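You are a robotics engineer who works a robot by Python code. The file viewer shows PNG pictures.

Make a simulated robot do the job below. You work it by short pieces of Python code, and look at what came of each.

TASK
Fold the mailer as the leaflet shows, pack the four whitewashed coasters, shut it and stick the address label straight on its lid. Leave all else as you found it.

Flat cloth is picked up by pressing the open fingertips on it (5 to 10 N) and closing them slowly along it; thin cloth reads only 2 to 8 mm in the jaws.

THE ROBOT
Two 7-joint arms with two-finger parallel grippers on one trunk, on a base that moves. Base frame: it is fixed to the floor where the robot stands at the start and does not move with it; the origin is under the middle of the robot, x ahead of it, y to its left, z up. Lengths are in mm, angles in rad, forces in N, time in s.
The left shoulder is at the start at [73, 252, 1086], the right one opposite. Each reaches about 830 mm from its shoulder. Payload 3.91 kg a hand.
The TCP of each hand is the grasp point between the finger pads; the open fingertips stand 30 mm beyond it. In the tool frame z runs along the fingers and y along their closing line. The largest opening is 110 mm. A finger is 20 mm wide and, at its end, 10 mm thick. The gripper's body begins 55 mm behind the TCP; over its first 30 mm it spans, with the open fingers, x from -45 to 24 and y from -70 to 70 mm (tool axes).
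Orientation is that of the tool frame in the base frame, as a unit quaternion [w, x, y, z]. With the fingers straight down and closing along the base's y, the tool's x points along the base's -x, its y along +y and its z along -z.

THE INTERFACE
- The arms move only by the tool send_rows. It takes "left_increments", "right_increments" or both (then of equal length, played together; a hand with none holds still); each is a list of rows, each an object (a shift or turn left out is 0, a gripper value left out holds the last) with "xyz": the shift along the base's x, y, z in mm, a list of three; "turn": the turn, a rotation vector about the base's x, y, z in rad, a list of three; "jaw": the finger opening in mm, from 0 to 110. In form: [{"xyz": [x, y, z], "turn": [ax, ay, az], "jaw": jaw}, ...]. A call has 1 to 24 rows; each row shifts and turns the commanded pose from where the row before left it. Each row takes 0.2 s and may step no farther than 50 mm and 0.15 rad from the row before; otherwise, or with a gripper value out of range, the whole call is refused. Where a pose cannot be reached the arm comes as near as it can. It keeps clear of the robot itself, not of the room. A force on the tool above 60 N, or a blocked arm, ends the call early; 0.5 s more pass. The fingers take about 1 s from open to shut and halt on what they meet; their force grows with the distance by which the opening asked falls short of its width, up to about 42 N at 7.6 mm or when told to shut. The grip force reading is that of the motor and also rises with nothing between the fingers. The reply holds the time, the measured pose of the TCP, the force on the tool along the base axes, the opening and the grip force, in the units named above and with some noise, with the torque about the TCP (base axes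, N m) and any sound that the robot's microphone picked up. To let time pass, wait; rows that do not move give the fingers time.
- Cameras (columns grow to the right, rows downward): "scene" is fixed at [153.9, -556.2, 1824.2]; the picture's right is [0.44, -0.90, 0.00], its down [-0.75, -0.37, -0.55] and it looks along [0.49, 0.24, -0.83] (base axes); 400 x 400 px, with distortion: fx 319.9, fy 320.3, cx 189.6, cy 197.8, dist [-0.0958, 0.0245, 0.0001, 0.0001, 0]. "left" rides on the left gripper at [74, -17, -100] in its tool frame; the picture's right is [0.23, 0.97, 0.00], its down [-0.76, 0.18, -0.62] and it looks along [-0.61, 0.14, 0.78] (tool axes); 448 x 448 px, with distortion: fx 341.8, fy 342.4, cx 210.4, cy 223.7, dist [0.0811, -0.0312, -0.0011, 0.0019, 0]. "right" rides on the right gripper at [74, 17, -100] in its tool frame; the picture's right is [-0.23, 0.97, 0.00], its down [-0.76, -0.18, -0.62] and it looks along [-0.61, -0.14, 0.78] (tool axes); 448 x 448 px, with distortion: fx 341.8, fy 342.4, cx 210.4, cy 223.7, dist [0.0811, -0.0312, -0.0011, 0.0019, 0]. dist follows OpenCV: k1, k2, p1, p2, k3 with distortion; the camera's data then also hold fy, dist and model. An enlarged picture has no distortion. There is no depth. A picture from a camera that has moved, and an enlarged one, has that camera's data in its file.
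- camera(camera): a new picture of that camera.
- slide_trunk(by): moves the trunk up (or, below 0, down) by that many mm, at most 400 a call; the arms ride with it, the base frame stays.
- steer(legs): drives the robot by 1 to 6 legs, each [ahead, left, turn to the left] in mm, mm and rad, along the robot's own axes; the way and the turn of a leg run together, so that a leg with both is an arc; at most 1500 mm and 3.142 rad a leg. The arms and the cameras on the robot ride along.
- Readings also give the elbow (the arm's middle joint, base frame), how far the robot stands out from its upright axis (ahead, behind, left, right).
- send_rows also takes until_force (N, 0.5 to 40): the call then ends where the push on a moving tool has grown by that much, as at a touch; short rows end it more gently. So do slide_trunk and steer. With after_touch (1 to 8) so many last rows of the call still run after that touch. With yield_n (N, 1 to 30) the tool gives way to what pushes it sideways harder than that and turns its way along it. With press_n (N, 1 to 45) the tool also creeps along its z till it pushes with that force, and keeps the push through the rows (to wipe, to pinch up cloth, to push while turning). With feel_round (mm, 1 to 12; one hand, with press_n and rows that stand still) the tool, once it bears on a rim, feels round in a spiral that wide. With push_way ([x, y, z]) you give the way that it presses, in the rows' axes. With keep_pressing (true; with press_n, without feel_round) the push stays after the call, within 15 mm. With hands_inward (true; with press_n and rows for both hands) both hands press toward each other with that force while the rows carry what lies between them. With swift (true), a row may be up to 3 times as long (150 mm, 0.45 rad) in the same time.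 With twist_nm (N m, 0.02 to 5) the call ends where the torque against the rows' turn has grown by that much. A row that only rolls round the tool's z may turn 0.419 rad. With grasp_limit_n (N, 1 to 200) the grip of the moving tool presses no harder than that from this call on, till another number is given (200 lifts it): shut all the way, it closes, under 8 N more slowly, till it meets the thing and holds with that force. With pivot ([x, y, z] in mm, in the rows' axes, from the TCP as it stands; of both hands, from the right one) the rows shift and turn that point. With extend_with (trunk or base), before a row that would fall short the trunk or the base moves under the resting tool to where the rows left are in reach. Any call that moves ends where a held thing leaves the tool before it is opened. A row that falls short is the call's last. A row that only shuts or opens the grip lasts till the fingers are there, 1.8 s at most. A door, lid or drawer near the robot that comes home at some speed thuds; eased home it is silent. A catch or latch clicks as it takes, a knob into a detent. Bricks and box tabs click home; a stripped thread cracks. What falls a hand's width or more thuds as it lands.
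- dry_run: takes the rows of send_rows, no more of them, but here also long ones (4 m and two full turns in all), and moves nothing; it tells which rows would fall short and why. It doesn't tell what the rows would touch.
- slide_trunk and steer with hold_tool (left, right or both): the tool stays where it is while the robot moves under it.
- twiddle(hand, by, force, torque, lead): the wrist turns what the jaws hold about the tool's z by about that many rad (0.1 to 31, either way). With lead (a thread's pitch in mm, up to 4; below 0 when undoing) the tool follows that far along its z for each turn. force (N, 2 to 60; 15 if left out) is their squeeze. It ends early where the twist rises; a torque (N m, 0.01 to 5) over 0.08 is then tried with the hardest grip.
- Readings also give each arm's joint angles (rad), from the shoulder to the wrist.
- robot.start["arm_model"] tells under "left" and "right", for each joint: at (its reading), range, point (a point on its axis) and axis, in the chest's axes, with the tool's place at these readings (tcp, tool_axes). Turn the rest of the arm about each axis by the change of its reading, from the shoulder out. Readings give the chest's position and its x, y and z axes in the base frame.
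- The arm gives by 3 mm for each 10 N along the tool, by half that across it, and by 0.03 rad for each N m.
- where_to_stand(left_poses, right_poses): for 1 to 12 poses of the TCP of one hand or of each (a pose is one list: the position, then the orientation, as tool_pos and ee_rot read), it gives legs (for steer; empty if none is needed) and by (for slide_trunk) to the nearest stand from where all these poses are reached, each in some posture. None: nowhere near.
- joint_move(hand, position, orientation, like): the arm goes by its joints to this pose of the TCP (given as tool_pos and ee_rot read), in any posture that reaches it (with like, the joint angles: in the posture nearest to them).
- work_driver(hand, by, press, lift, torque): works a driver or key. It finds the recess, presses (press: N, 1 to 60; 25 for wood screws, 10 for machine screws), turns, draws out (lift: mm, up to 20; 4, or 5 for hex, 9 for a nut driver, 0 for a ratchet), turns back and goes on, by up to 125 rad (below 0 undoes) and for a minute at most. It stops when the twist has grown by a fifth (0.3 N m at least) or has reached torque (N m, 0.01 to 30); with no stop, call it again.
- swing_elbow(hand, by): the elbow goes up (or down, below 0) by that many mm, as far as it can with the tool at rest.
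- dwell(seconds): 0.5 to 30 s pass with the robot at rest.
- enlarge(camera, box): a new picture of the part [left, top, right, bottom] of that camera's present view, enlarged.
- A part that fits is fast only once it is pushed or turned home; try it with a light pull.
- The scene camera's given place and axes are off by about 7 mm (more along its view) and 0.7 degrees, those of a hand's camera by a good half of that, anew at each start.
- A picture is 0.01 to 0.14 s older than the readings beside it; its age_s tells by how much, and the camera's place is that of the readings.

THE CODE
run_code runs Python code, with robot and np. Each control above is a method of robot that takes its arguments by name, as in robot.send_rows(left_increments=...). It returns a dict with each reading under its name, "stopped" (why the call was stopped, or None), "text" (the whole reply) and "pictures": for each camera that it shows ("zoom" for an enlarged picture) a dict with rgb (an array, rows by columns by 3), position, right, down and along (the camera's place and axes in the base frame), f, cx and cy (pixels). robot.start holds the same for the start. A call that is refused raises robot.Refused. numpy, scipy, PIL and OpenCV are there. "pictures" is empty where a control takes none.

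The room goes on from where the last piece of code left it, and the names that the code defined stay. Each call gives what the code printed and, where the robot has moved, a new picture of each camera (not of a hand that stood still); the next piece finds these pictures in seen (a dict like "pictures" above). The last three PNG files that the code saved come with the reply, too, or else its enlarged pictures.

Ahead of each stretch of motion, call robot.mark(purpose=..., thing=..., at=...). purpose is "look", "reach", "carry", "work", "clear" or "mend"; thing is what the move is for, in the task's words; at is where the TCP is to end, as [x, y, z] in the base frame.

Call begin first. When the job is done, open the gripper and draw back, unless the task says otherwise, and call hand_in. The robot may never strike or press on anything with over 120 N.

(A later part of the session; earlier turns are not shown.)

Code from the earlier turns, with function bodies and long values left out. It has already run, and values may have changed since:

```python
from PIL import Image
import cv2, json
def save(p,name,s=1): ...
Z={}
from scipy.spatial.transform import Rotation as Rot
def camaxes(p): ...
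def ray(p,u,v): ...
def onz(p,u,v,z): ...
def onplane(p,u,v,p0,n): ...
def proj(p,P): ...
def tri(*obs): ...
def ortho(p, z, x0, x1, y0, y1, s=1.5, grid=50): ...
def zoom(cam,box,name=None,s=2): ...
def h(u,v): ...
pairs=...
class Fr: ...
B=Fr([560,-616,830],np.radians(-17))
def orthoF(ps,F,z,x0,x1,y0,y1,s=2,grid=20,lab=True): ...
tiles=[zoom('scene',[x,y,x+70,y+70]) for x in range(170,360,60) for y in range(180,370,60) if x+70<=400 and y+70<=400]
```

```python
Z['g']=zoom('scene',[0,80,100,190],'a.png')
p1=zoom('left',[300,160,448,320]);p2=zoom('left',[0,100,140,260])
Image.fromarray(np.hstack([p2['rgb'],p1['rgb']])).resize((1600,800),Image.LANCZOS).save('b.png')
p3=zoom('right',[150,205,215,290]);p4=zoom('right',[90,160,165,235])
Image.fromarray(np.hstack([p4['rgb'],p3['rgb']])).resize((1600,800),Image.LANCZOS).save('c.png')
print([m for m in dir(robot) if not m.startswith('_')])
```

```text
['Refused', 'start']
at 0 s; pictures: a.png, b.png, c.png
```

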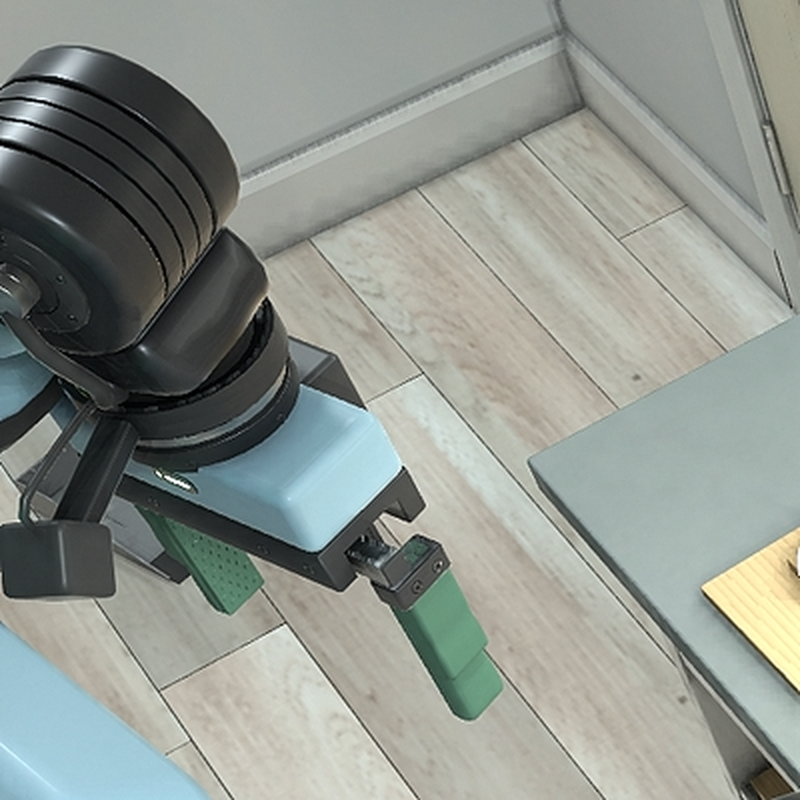

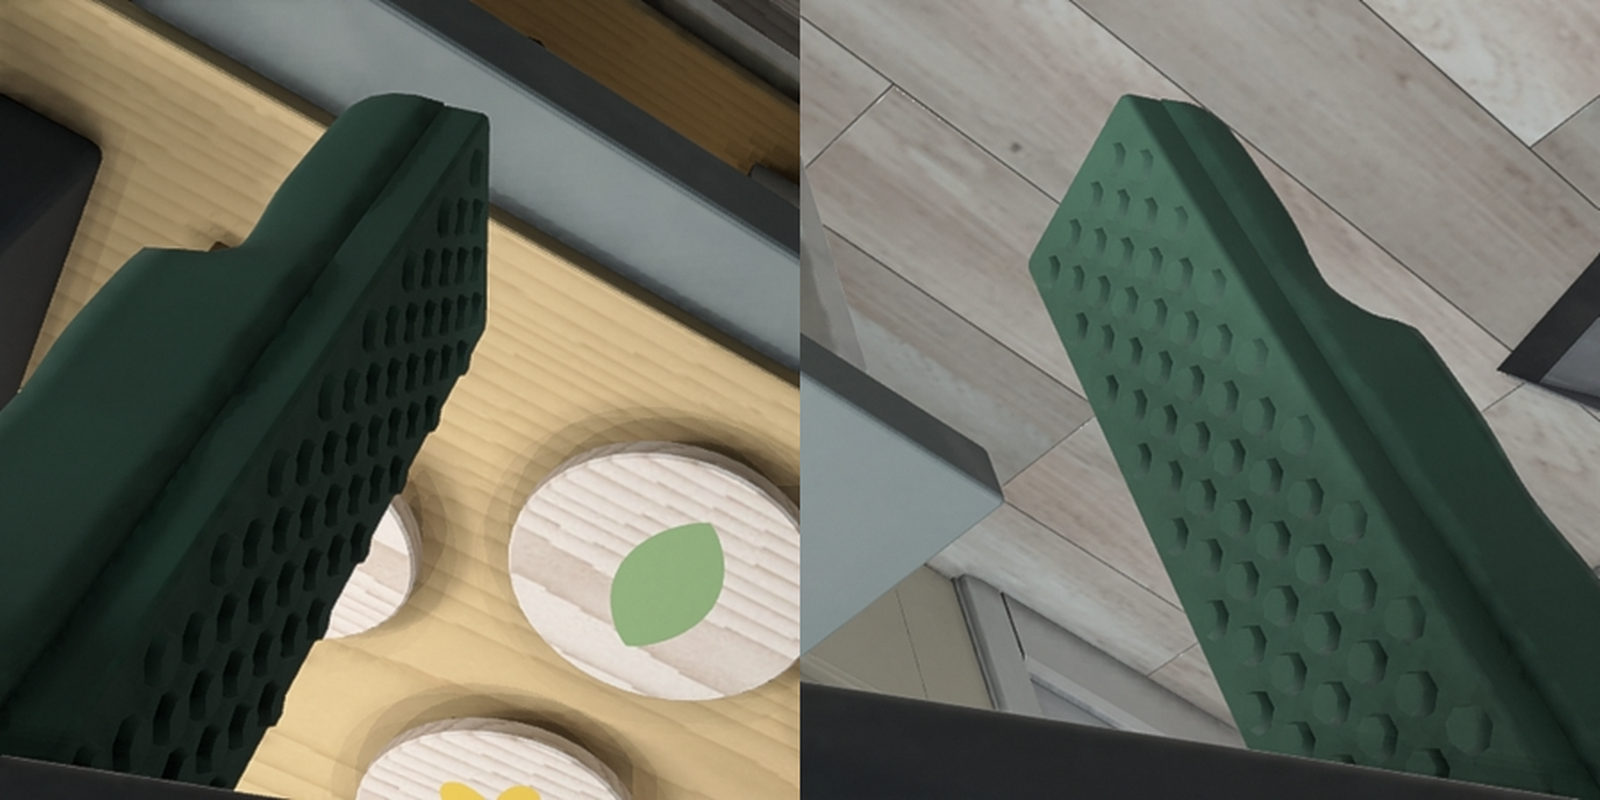

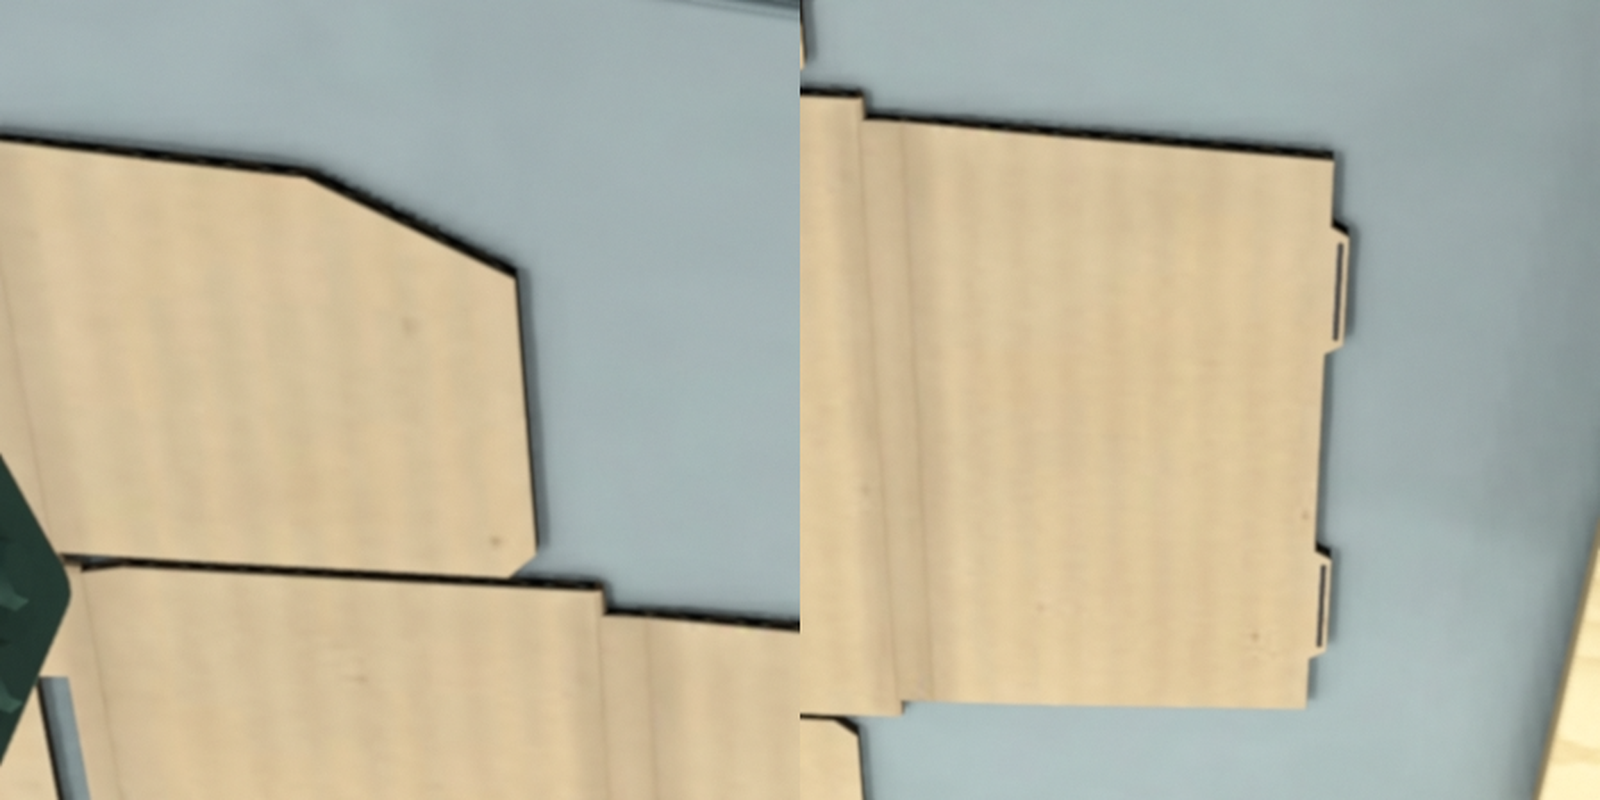

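```python
AM=robot.start['arm_model']
def fk(hand,q,chestp,chestR,full=False):
    m=AM[hand]; R=np.eye(3); t=np.zeros(3); pts=[];axs=[]
    for i in range(7):
        a=np.array(m['axis'][i]);a=a/np.linalg.norm(a);p=np.array(m['point'][i])
        pts.append(R@p+t);axs.append(R@a)
        Ri=Rot.from_rotvec(a*(q[i]-m['at'][i])).as_matrix()
        t=R@(p-Ri@p)+t; R=R@Ri
    tcp=R@np.array(m['tcp'])+t; T=R@np.array(m['tool_axes']).T
    if full: return chestR@tcp+chestp, chestR@T, np.array(pts)@chestR.T+chestp, np.array(axs)@chestR.T
    return chestR@tcp+chestp, chestR@T
S=robot.start
cp=np.array(S['chest position']);cR=np.array(S['chest axes']).T
for hnd in ['left','right']:
    a=fk(hnd,S[hnd+'_joint angles'],cp,cR,True); print(hnd,a[0].round(1),'\n',a[1].round(2),'\n',a[2].round(0))
cR=np.array(S['chest axes'])
for hnd in ['left','right']:
    a=fk(hnd,S[hnd+'_joint angles'],cp,cR,True); print(hnd,a[0].round(1),'\n',a[1].round(2),'\n',a[2].round(0))
Image.fromarray(zoom('scene',[0,180,220,400])['rgb']).resize((900,900),Image.LANCZOS).save('a.png')
```

```text
left [ 467.4   61.1 1159.6] 
 [[-1.  0. -0.]
 [ 0.  1.  0.]
 [ 0.  0. -1.]] 
 [[  73.  181. 1085.]
 [  73.  251. 1085.]
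 [ 163.  280. 1119.]
 [ 375.  320. 1210.]
 [ 423.  245. 1261.]
 [ 468.   61. 1350.]
 [ 468.   61. 1295.]]
right [ 339.1 -269.2 1139.4] 
 [[-1.  0.  0.]
 [ 0.  1.  0.]
 [-0.  0. -1.]] 
 [[  73. -183. 1085.]
 [  73. -253. 1085.]
 [  81. -328. 1150.]
 [ 124. -491. 1314.]
 [ 203. -428. 1334.]
 [ 339. -269. 1329.]
 [ 339. -269. 1274.]]
left [ 196.    61.1 1487.4] 
 [[-0.48 -0.    0.88]
 [ 0.    1.    0.  ]
 [-0.88  0.   -0.48]] 
 [[  73.  181. 1106.]
 [  73.  251. 1106.]
 [  86.  280. 1200.]
 [ 108.  320. 1431.]
 [  86.  245. 1497.]
 [  29.   61. 1578.]
 [  77.   61. 1552.]]
right [ 152.5 -269.2 1365. ] 
 [[-0.48  0.    0.88]
 [ 0.    1.    0.  ]
 [-0.88  0.   -0.48]] 
 [[  73. -183. 1106.]
 [  73. -253. 1106.]
 [  20. -328. 1144.]
 [-103. -491. 1260.]
 [ -84. -428. 1339.]
 [ -15. -269. 1455.]
 [  34. -269. 1429.]]
at 0 s; pictures: a.png
```

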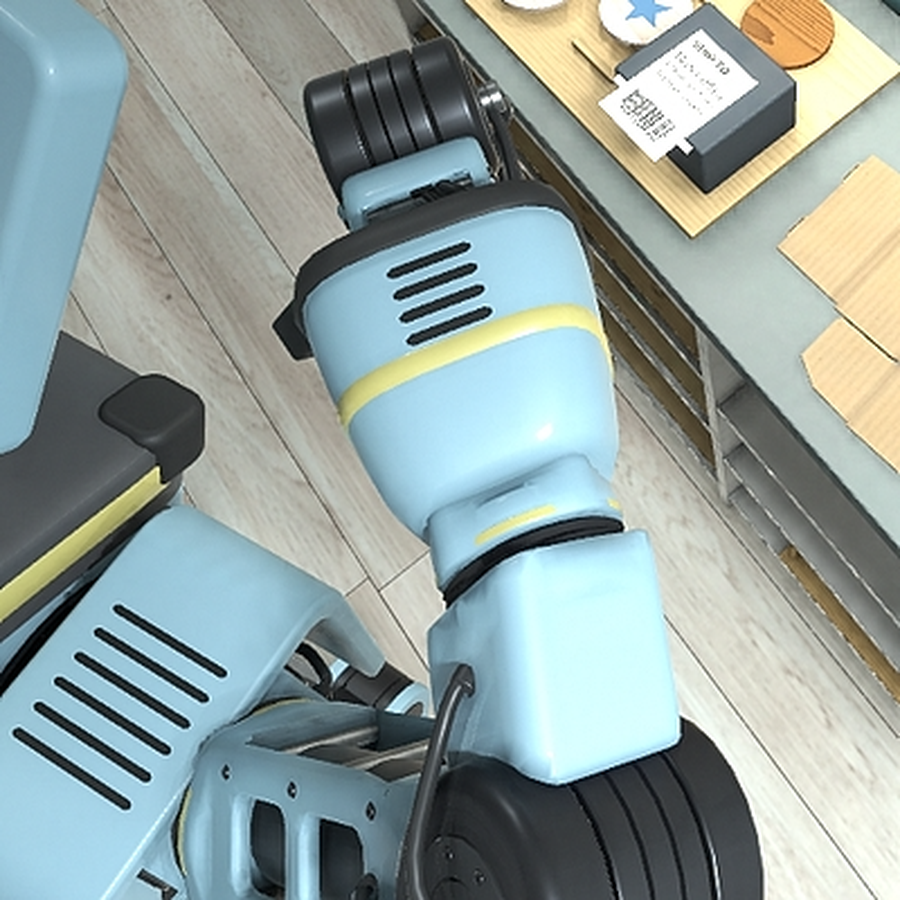

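```python
cR=np.array(S['chest axes']).T
pz=zoom('scene',[0,180,220,400])
sc=400/900
for z in [200,250,300,350,400]: print(z,onz(pz,205*sc,425*sc,z).round(0),onz(pz,60*sc,335*sc,z).round(0),onz(pz,0*sc,620*sc,z).round(0))
def q_of(R):
    x,y,z,w=Rot.from_matrix(R).as_quat(); return [float(w),float(x),float(y),float(z)]
def R_of(q): return Rot.from_quat([q[1],q[2],q[3],q[0]]).as_matrix()
D0=np.diag([-1.,1,-1])
for X in [650,700,750,800,900]:
    r=robot.where_to_stand(right_poses=[[X,-120,860]+q_of(D0)]); print(X,r['text'])
print(r.keys())
r=robot.dry_run(right_increments=[{'xyz':[420,120,-280]}]); print(r['text'])
r=robot.dry_run(right_increments=[{'xyz':[360,120,-280]}]); print(r['text'])
```

```text
200 [272. 353. 200.] [282. 617. 200.] [-26. 416. 200.]
250 [269. 325. 250.] [278. 581. 250.] [-21. 386. 250.]
300 [265. 297. 300.] [274. 545. 300.] [-15. 356. 300.]
350 [261. 269. 350.] [270. 509. 350.] [-10. 326. 350.]
400 [258. 241. 400.] [266. 473. 400.] [ -4. 296. 400.]
650 legs: [[75.0, 75.0, 0.0]]
by: 0.0
700 legs: [[150.0, 0.0, 0.0]]
by: 0.0
750 legs: [[225.0, 0.0, 0.0]]
by: 0.0
800 legs: [[225.0, 75.0, 0.0]]
by: 0.0
900 legs: [[300.0, 75.0, 0.0]]
by: -100.0
dict_keys(['stopped', 'text', 'legs', 'by', 'pictures'])
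right hand would fall short: row 1 (row 1: joint 2 at its end (1 is at the shoulder); short by 209.0 mm and 0.0 rad; no clear posture reaches the last pose from here; it does with the base 100.0 mm ahead and 0.0 to the left; with extend_with the robot looks for a place from which the rows are in reach)
right hand would fall short: row 1 (row 1: joint 2 at its end (1 is at the shoulder); short by 152.0 mm and 0.0 rad; another posture of the arm reaches the last pose; with extend_with the robot looks for a place from which the rows are in reach)
at 0 s; pictures: scene, 028_zoom.png
```

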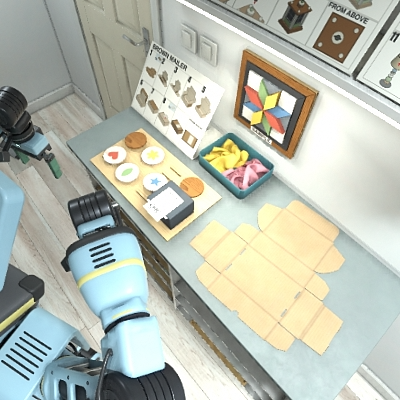

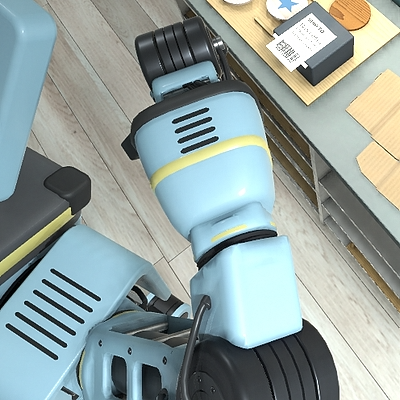

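```python
W0=Fr([0,0,0],0)
p0=robot.camera(camera='scene')['pictures']['scene']
a=orthoF([p0,pz],W0,0,-400,900,-800,700,0.6,100); b=orthoF([p0,pz],W0,200,-400,900,-800,700,0.6,100)
Image.fromarray(np.hstack([a,b])).save('a.png')
zoom('scene',[35,290,115,370],'b.png')
```

```text
at 0 s; pictures: a.png, b.png
```

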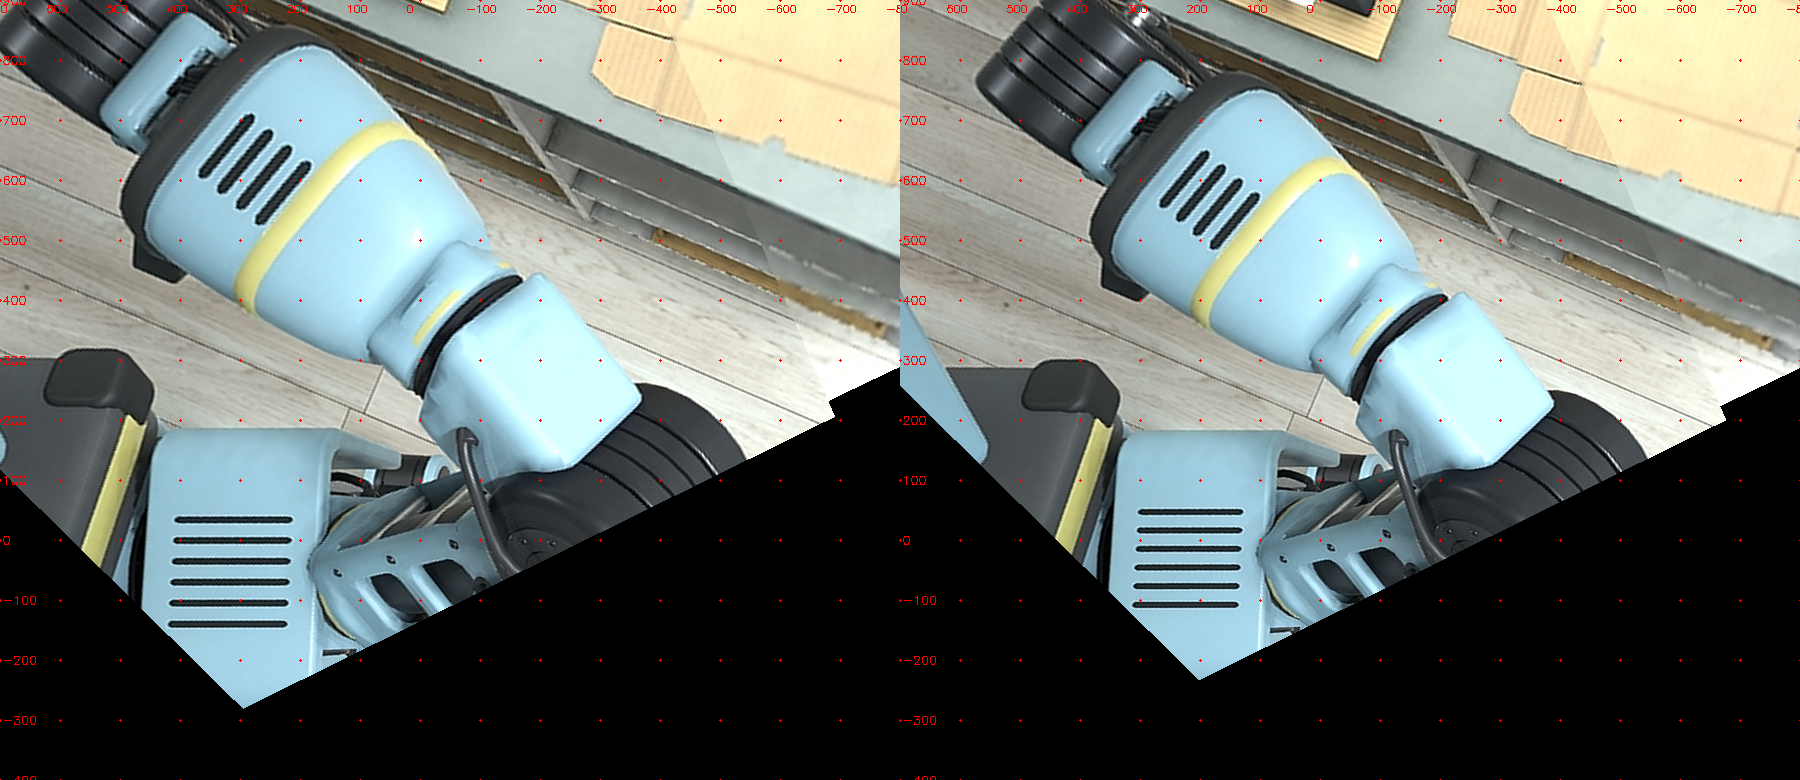

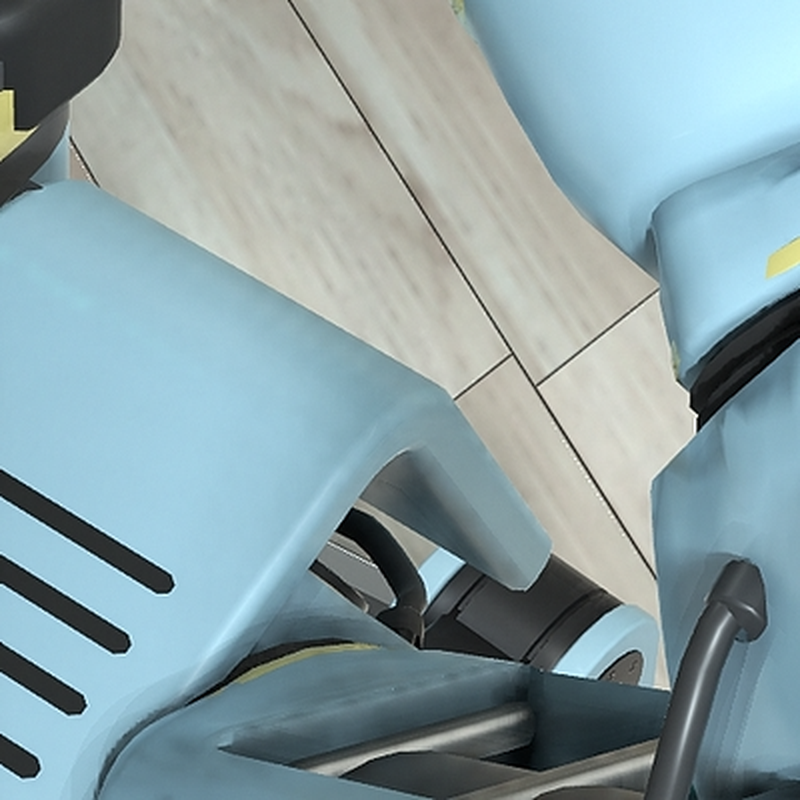

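```python
from scipy.optimize import least_squares
def chest_at(x,y,hd,dz=0):
    Rz=Rot.from_rotvec([0,0,hd]).as_matrix()
    return Rz@np.array([53.,0,1095.3+dz])+np.array([x,y,0]), Rz@cR
def ik(hand,P,R,chest,q0,wreg=0.5):
    lo,hi=np.array(AM[hand]['range']).T; mid=(lo+hi)/2; hw=(hi-lo)/2
    def f(q):
        p,T=fk(hand,q,*chest)
        return np.concatenate([p-P,200*Rot.from_matrix(T@R.T).as_rotvec(),wreg*((q-mid)/hw)**3])
    s=least_squares(f,np.clip(q0,lo+1e-3,hi-1e-3),bounds=(lo,hi),max_nfev=150)
    e=f(s.x); return s.x,np.linalg.norm(e[:6]),np.min(np.minimum(s.x-lo,hi-s.x))
def iks(hand,P,R,chest,n=12):
    lo,hi=np.array(AM[hand]['range']).T; rng=np.random.default_rng(0); out=[]
    for i in range(n):
        q,e,m=ik(hand,P,R,chest,lo+(hi-lo)*rng.uniform(.15,.85,7))
        if e<2 and not any(np.abs(q-o[0]).max()<0.4 for o in out): out.append((q,e,m))
    return sorted(out,key=lambda o:-o[2])
def rx(a): return Rot.from_rotvec([np.radians(a),0,0]).as_matrix()
def ry(a): return Rot.from_rotvec([0,np.radians(a),0]).as_matrix()
def rz(a): return Rot.from_rotvec([0,0,np.radians(a)]).as_matrix()
# ori in box frame: yaw about vertical; fwd: tip leads toward +u ; side: tip leads toward +v
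def ori(yaw=0,fwd=0,side=0): return rx(side)@ry(-fwd)@rz(yaw)@D0
print(ori(0,20,0)[:,2],ori(0,0,20)[:,2])
st=B.w([-470,60,0]); CH=chest_at(st[0],st[1],B.a); print(st)
np.set_printoptions(precision=2,suppress=True,linewidth=160)
for hand,p,o in [('right',[-87,-70,30],ori(90)),('right',[-87,-70,30],ori(-90)),('right',[215,-118,30],ori(90)),('right',[0,-207,30],ori(0)),('left',[0,55,30],ori(0,15)),('left',[0,207,30],ori(0))]:
    print(hand,p)
    for q,e,m in iks(hand,B.w(p),B.R@o,CH):
        pts=fk(hand,q,*CH,True)[2]
        print('  ',q,round(e,1),round(m,2),'elbow',B.l(pts[3]).round(0))
```

```text
[ 0.34202014  0.         -0.93969262] [ 0.          0.34202014 -0.93969262]
[ 128.07906698 -421.20701342  830.        ]
right [-87, -70, 30]
   [ 2.11  0.67 -1.69  2.23  1.5  -1.47 -0.01] 0.0 0.29 elbow [-120. -375.  252.]
   [ 2.84  0.26 -2.51  2.22 -1.22  0.66  3.  ] 0.0 0.0 elbow [-142. -261.  456.]
right [-87, -70, 30]
   [ 2.13  0.67 -1.72  2.23 -1.64  1.46 -0.01] 0.0 0.29 elbow [-120. -375.  257.]
   [-0.76  2.53  1.15  2.23 -1.54  1.23 -0.01] 0.0 0.03 elbow [-119. -359.  322.]
right [215, -118, 30]
   [ 2.08  0.22 -1.66  0.72 -1.52  1.49  2.06] 0.0 0.52 elbow [ -69. -236.  243.]
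   [ 2.03  0.22 -1.52  0.72  1.49 -1.54 -1.08] 0.0 0.47 elbow [ -70. -237.  232.]
   [ 1.9   0.19 -1.11  0.72  1.12 -1.68 -1.12] 0.0 0.33 elbow [ -72. -229.  200.]
right [0, -207, 30]
   [ 2.07  0.97 -1.63  1.98 -1.63  1.49 -2.13] 0.0 0.51 elbow [-188. -450.  245.]
   [ 2.04  0.97 -1.59  1.98  1.5  -1.51  1.01] 0.0 0.49 elbow [-189. -450.  239.]
   [-0.6   2.28  0.9   1.98  1.71 -1.17  1.  ] 0.0 0.29 elbow [-179. -429.  337.]
   [-0.59  2.29  0.89  1.98 -1.42  1.16 -2.15] 0.0 0.28 elbow [-179. -428.  340.]
left [0, 55, 30]
   [ 2.17  0.23 -1.76  1.84 -1.82  1.4  -1.49] 0.0 0.61 elbow [-69. 358. 270.]
   [ 2.11  0.23 -1.7   1.84  1.28 -1.46  1.64] 0.0 0.55 elbow [-69. 360. 254.]
left [0, 207, 30]
   [ 2.13  0.65 -1.7   1.93 -1.6   1.45 -1.87] 0.0 0.55 elbow [-117.  490.  257.]
   [ 2.09  0.66 -1.66  1.93  1.53 -1.48  1.28] 0.0 0.53 elbow [-118.  491.  249.]
   [-0.79  2.54  1.16  1.93  1.67 -1.25  1.27] 0.0 0.02 elbow [-116.  477.  314.]
   [-0.78  2.54  1.15  1.93 -1.46  1.24 -1.87] 0.0 0.02 elbow [-116.  476.  317.]
at 0 s; pictures: none, as the robot has not moved
```

```python
tilesT=[zoom('scene',[x,y,x+64,y+64]) for x in range(80,230,54) for y in range(115,240,54)]
a=orthoF([Z['all']]+tilesT,B,31,-160,260,260,840,2.4,20); Image.fromarray(a).save('a.png')
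Z['fa']=zoom('scene',[176,112,212,156]); 
Z['lab']=zoom('scene',[135,175,200,240],'c.png')
# rectify the leaflet by its four corners
src=np.float32([[233,40],[670,344],[472,768],[107,443]])/2
rs=[ray(Z['leaf'],*s)[1] for s in src]
lt=[zoom('scene',[x,y,x+60,y+60]) for x in range(125,230,48) for y in range(35,160,48)]
o=np.array(Z['leaf']['position']); W,H=1500,1060
dst=np.float32([[0,0],[W,0],[W,H],[0,H]])
out=np.zeros((H,W,3),np.uint8)
for p in [Z['leaf']]+lt:
    uv=proj(p,o+1000*np.array(rs)).astype(np.float32)
    M=cv2.getPerspectiveTransform(uv,dst)
    im=cv2.warpPerspective(p['rgb'],M,(W,H),flags=cv2.INTER_CUBIC); m=cv2.warpPerspective(np.pad(np.ones((392,392),np.uint8),4),M,(W,H))>0
    out[m]=im[m]
Image.fromarray(out).save('b.png')
```

```text
at 0 s; pictures: a.png, c.png, b.png
```

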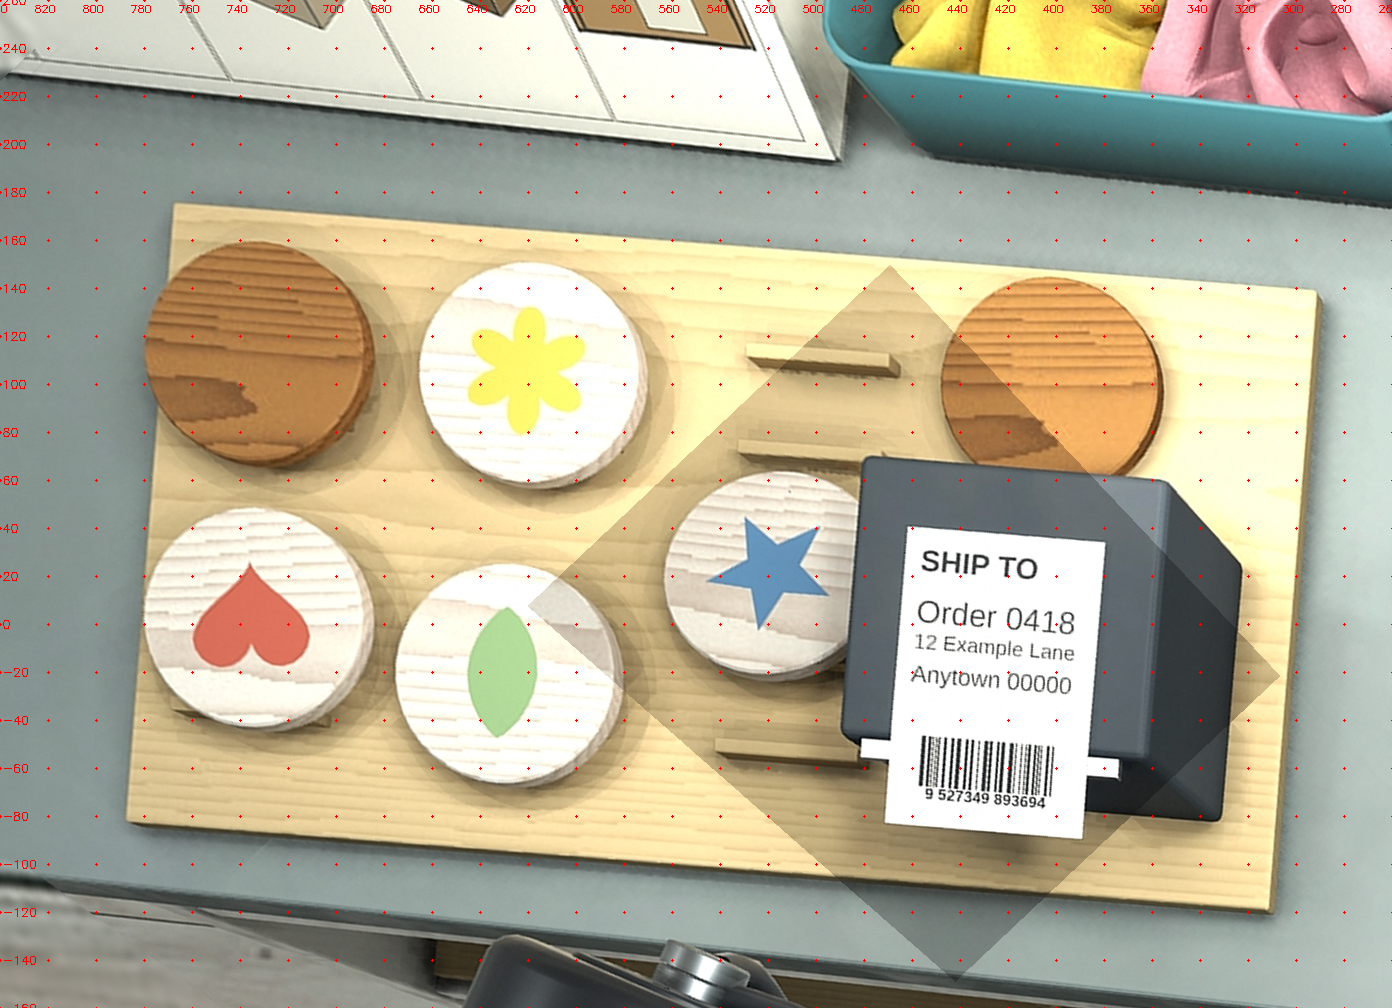

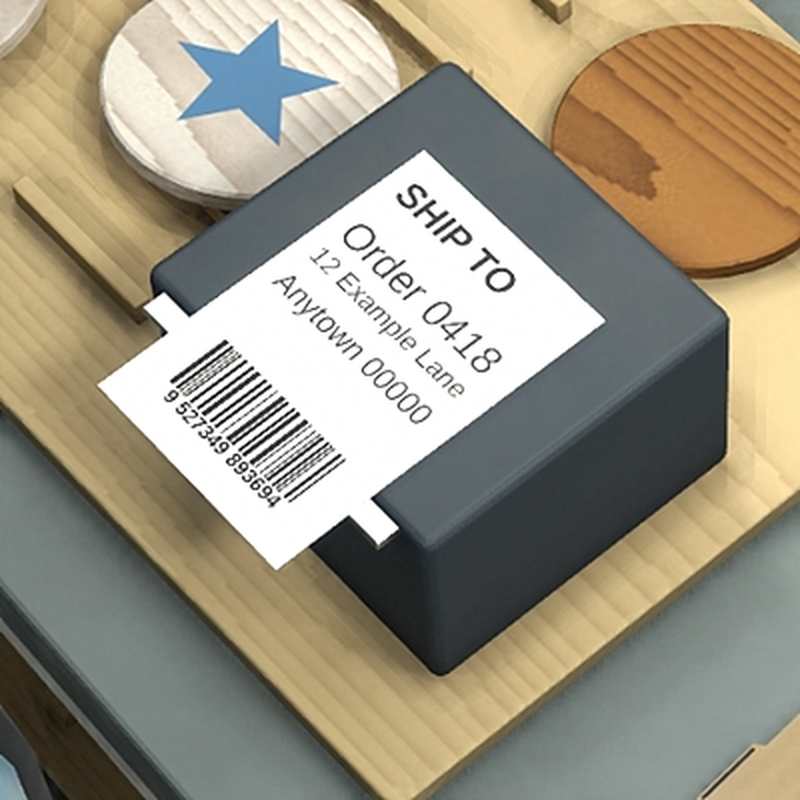

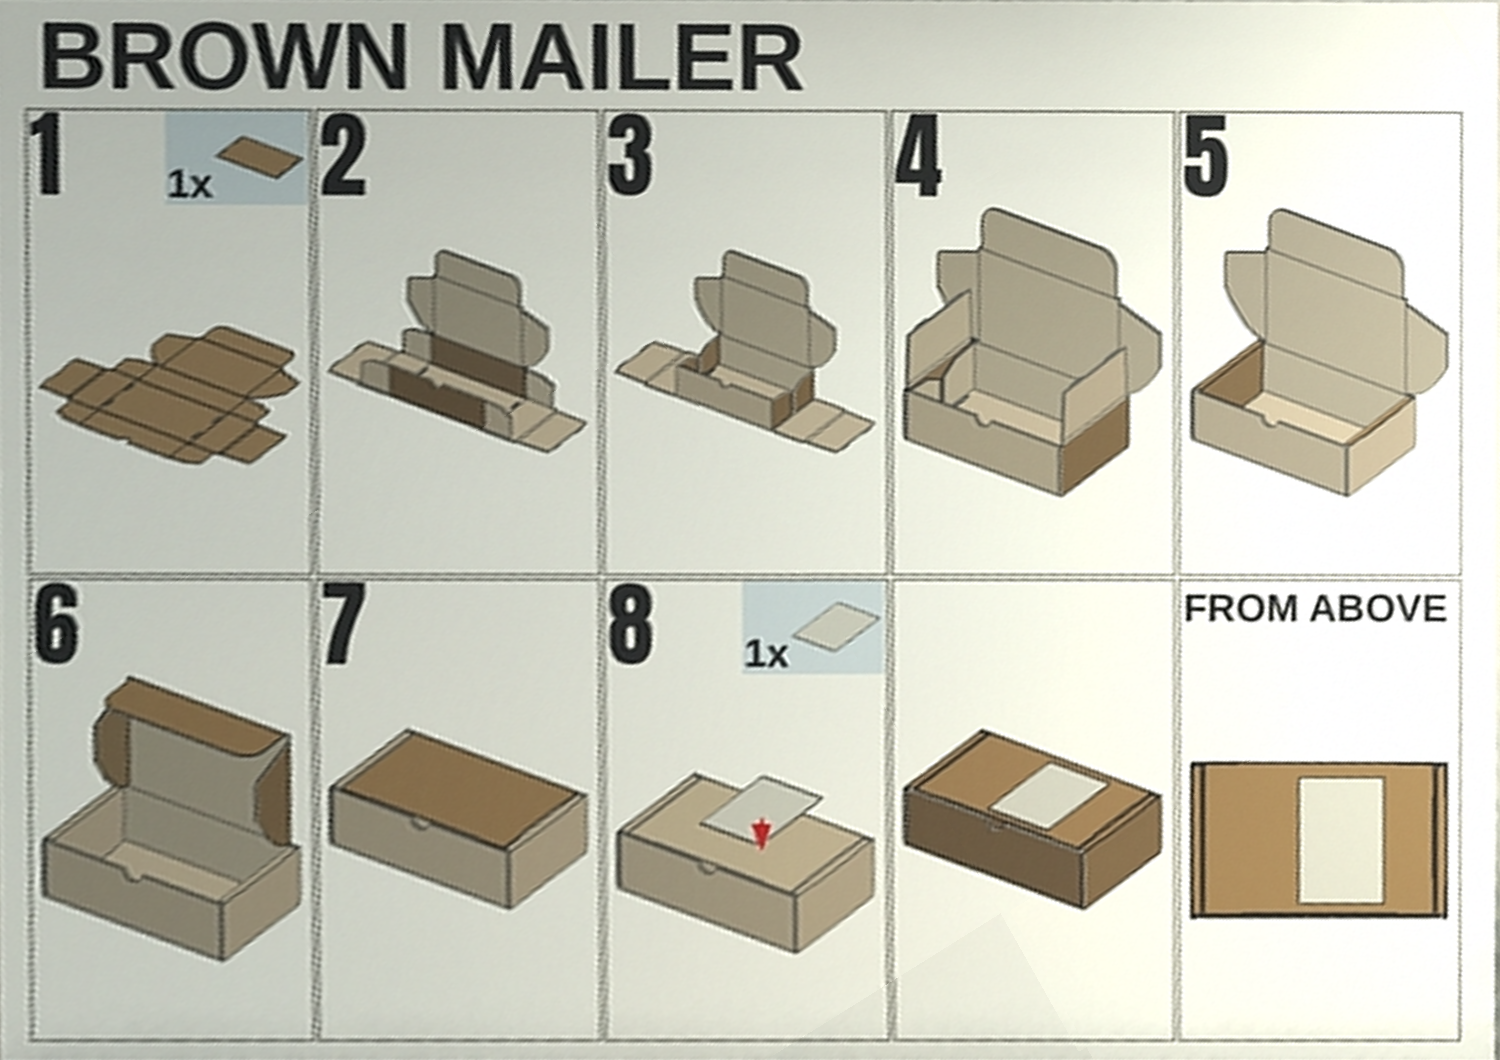

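```python
r=robot.camera(camera='right'); print(r.keys()); print(r['text'])
r=robot.dry_run(right_increments=[{'xyz':[0,0,10]}]); print(r.keys(), r['text'])
for i in range(3):
    print(robot.camera(camera='right')['pictures']['right']['position'])
```

```text
dict_keys(['stopped', 'text', 'taken', 'pictures'])
taken
dict_keys(['stopped', 'text', 'every row is in reach', 'pictures']) every row is in reach
[ 264.5 -251.4 1240.6]
[ 264.5 -251.4 1240.6]
[ 264.5 -251.4 1240.6]
at 0 s; pictures: scene
```

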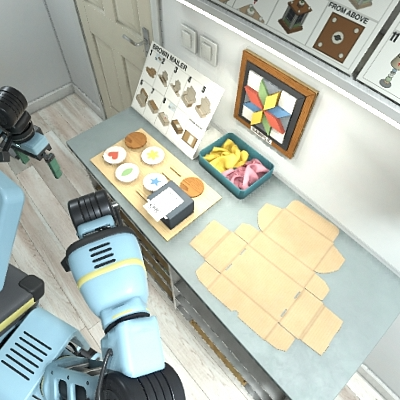

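```python
LAST=dict(robot.start); CMD={}
def upd(r,reset=()):
    for k,v in r.items():
        if k not in('pictures','text'): LAST[k]=v
    for hnd in reset: sync(hnd)
    return r
def meas(hnd): return np.array(LAST[hnd+'_tool_pos'],float),R_of(LAST[hnd+'_ee_rot'])
def sync(hnd):
    p,R=meas(hnd); j=CMD.get(hnd,(0,0,110))[2]; CMD[hnd]=(p,R,j)
def tipB(hnd,F=None):
    F=F or B; p,R=meas(hnd); return F.l(p+30*R[:,2])
def show(r=None,hands=('left','right')):
    if r is not None:
        ex=[l for l in r['text'].split('\n') if not any(l.startswith(s) for s in('left_','right_','t:','trunk travel','robot x','stands out','chest '))]
        print('stopped:',r['stopped'],ex)
    for hnd in hands:
        p,R=meas(hnd); Rb=B.R.T@R
        print(' ',hnd,'tip',tipB(hnd).round(1),'z',Rb[:,2].round(2),'y',Rb[:,1].round(2),'F',(B.R.T@np.array(LAST[hnd+'_contact_force'])).round(1),'jaw',LAST[hnd+'_gripper_width'],'g',LAST[hnd+'_finger_force'],'q',np.array(LAST[hnd+'_joint angles']).round(2))
np.set_printoptions(precision=2,suppress=True,linewidth=200)
for hnd in('left','right'): sync(hnd)
CH0=chest_at(3,0,0)
P=np.array([383.,-140,1070]); R=ori(90)
q,e,m=ik('right',P,R,CH0,np.array([2.11,0.67,-1.69,2.23,1.5,-1.47,0])); print(q,e,m)
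robot.mark(purpose='reach',thing='mailer front wall',at=P.tolist())
r=upd(robot.joint_move(hand='right',position=P.tolist(),orientation=q_of(R),like=q.tolist()),['right']); print(r['text'])
```

```text
[ 2.5   0.68 -1.43  2.09  2.04 -1.74 -0.09] 0.0008523863755452948 0.2701663175246949
t: 5.4
left_tool_pos: [468.4, 62.1, 1161.8]
left_ee_rot: [0.0, 0.0, 1.0, 0.0]
left_contact_force: [0.0, -0.6, 0.4]
left_moment: [0.0, -0.03, 0.02]
left_gripper_width: 110.0
left_finger_force: 0.0
left_joint angles: [2.473, 0.293, -1.241, 1.485, -1.225, 2.012, -1.81]
left_elbow: [374.3, 322.7, 1207.5]
right_tool_pos: [383.1, -139.9, 1070.5]
right_ee_rot: [0.0, 0.709, -0.706, 0.0]
right_contact_force: [-0.2, -0.4, 0.3]
right_moment: [0.02, 0.0, -0.01]
right_gripper_width: 109.8
right_finger_force: 0.1
right_joint angles: [2.548, 0.679, -1.482, 2.093, 2.053, -1.709, -0.11]
right_elbow: [325.7, -435.9, 1206.6]
trunk travel left (down, up): [-350.0, 164.0]
robot x, y, heading: [3.3, -0.2, -0.001]
stands out: [513.0, 307.0, 395.0, 503.0]
chest position: [56.0, 0.1, 1094.4]
chest axes: [[0.8586, 0.0, -0.5126], [0.0, 1.0, -0.0001], [0.5126, 0.0, 0.8586]]
at 5 s; pictures: scene, right
```

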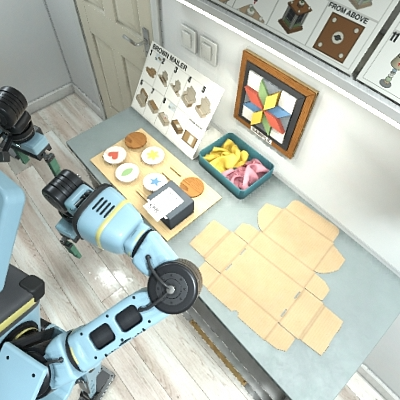

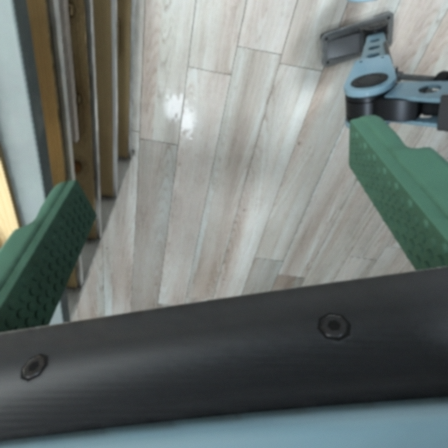

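```python
p=seen['right']; print(onz(p,322,45,0),onz(p,322,45,30),onz(p,346,100,450),onz(p,346,100,550))
def leg_to(x,y,hd):
    x0,y0,h0=LAST['robot x, y, heading']; th=hd-h0
    d=Rot.from_rotvec([0,0,-h0]).as_matrix()[:2,:2]@np.array([x-x0,y-y0])
    if abs(th)<1e-4: return [float(d[0]),float(d[1]),0.]
    V=np.array([[np.sin(th),-(1-np.cos(th))],[1-np.cos(th),np.sin(th)]])/th
    a=np.linalg.solve(V,d); return [float(a[0]),float(a[1]),float(th)]
st=B.w([-470,55,0]); lg=leg_to(st[0],st[1],B.a); print(lg)
robot.mark(purpose='reach',thing='mailer',at=B.w([-87,-85,240]).tolist())
r=upd(robot.steer(legs=[lg]),['left','right']); show(r); print(LAST['robot x, y, heading'],B.l(LAST['robot x, y, heading'][:2]+[0]))
```

```text
[88.93 95.53  0.  ] [96.01 87.59 30.  ] [148.96  91.04 450.  ] [179.    48.73 550.  ]
[185.77576656406004, -404.262964015483, -0.29570597283903605]
stopped: None []
  left tip [ -5.6 126.1 300.7] z [ 0.  0. -1.] y [0. 1. 0.] F [-0.1 -0.6  0. ] jaw 110.0 g 0.2 q [ 2.47  0.29 -1.24  1.49 -1.23  2.01 -1.81]
  right tip [-91.  -76.6 209.2] z [-0. -0. -1.] y [-1. -0.  0.] F [-0.   0.7 -0.6] jaw 109.8 g 0.0 q [ 2.55  0.68 -1.48  2.09  2.05 -1.71 -0.11]
[128.6, -414.5, -0.295] [-471.46   66.57 -830.  ]
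at 10 s; pictures: scene, right, left
```

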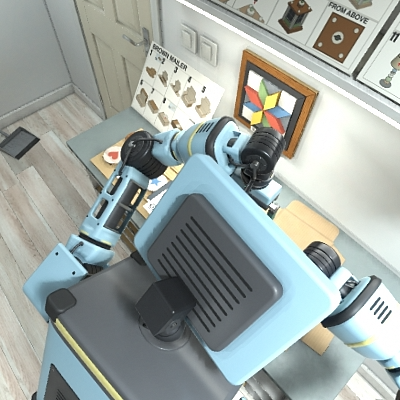

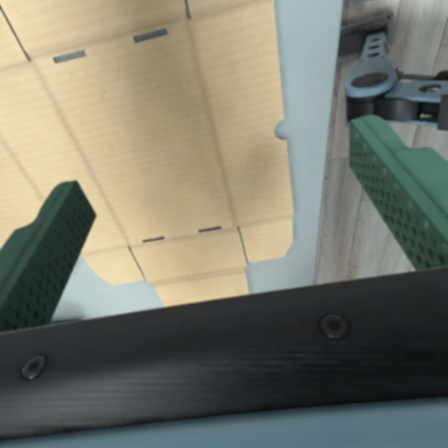

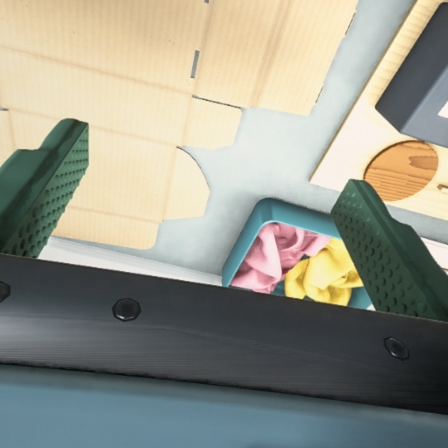

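```python
VIEW={'r1':seen['right'],'l1':seen['left']}
a=orthoF(seen['right'],B,2,-200,360,-290,290,1.6,20); b=orthoF(seen['left'],B,2,-200,360,-290,290,1.6,20)
Image.fromarray(np.hstack([a,b])).save('a.png')
Z['r3']=zoom('right',[20,0,310,290],'b.png',3); Z['l3']=zoom('left',[80,0,360,280],'c.png',3)
```

```text
at 10 s; pictures: a.png, b.png, c.png
```

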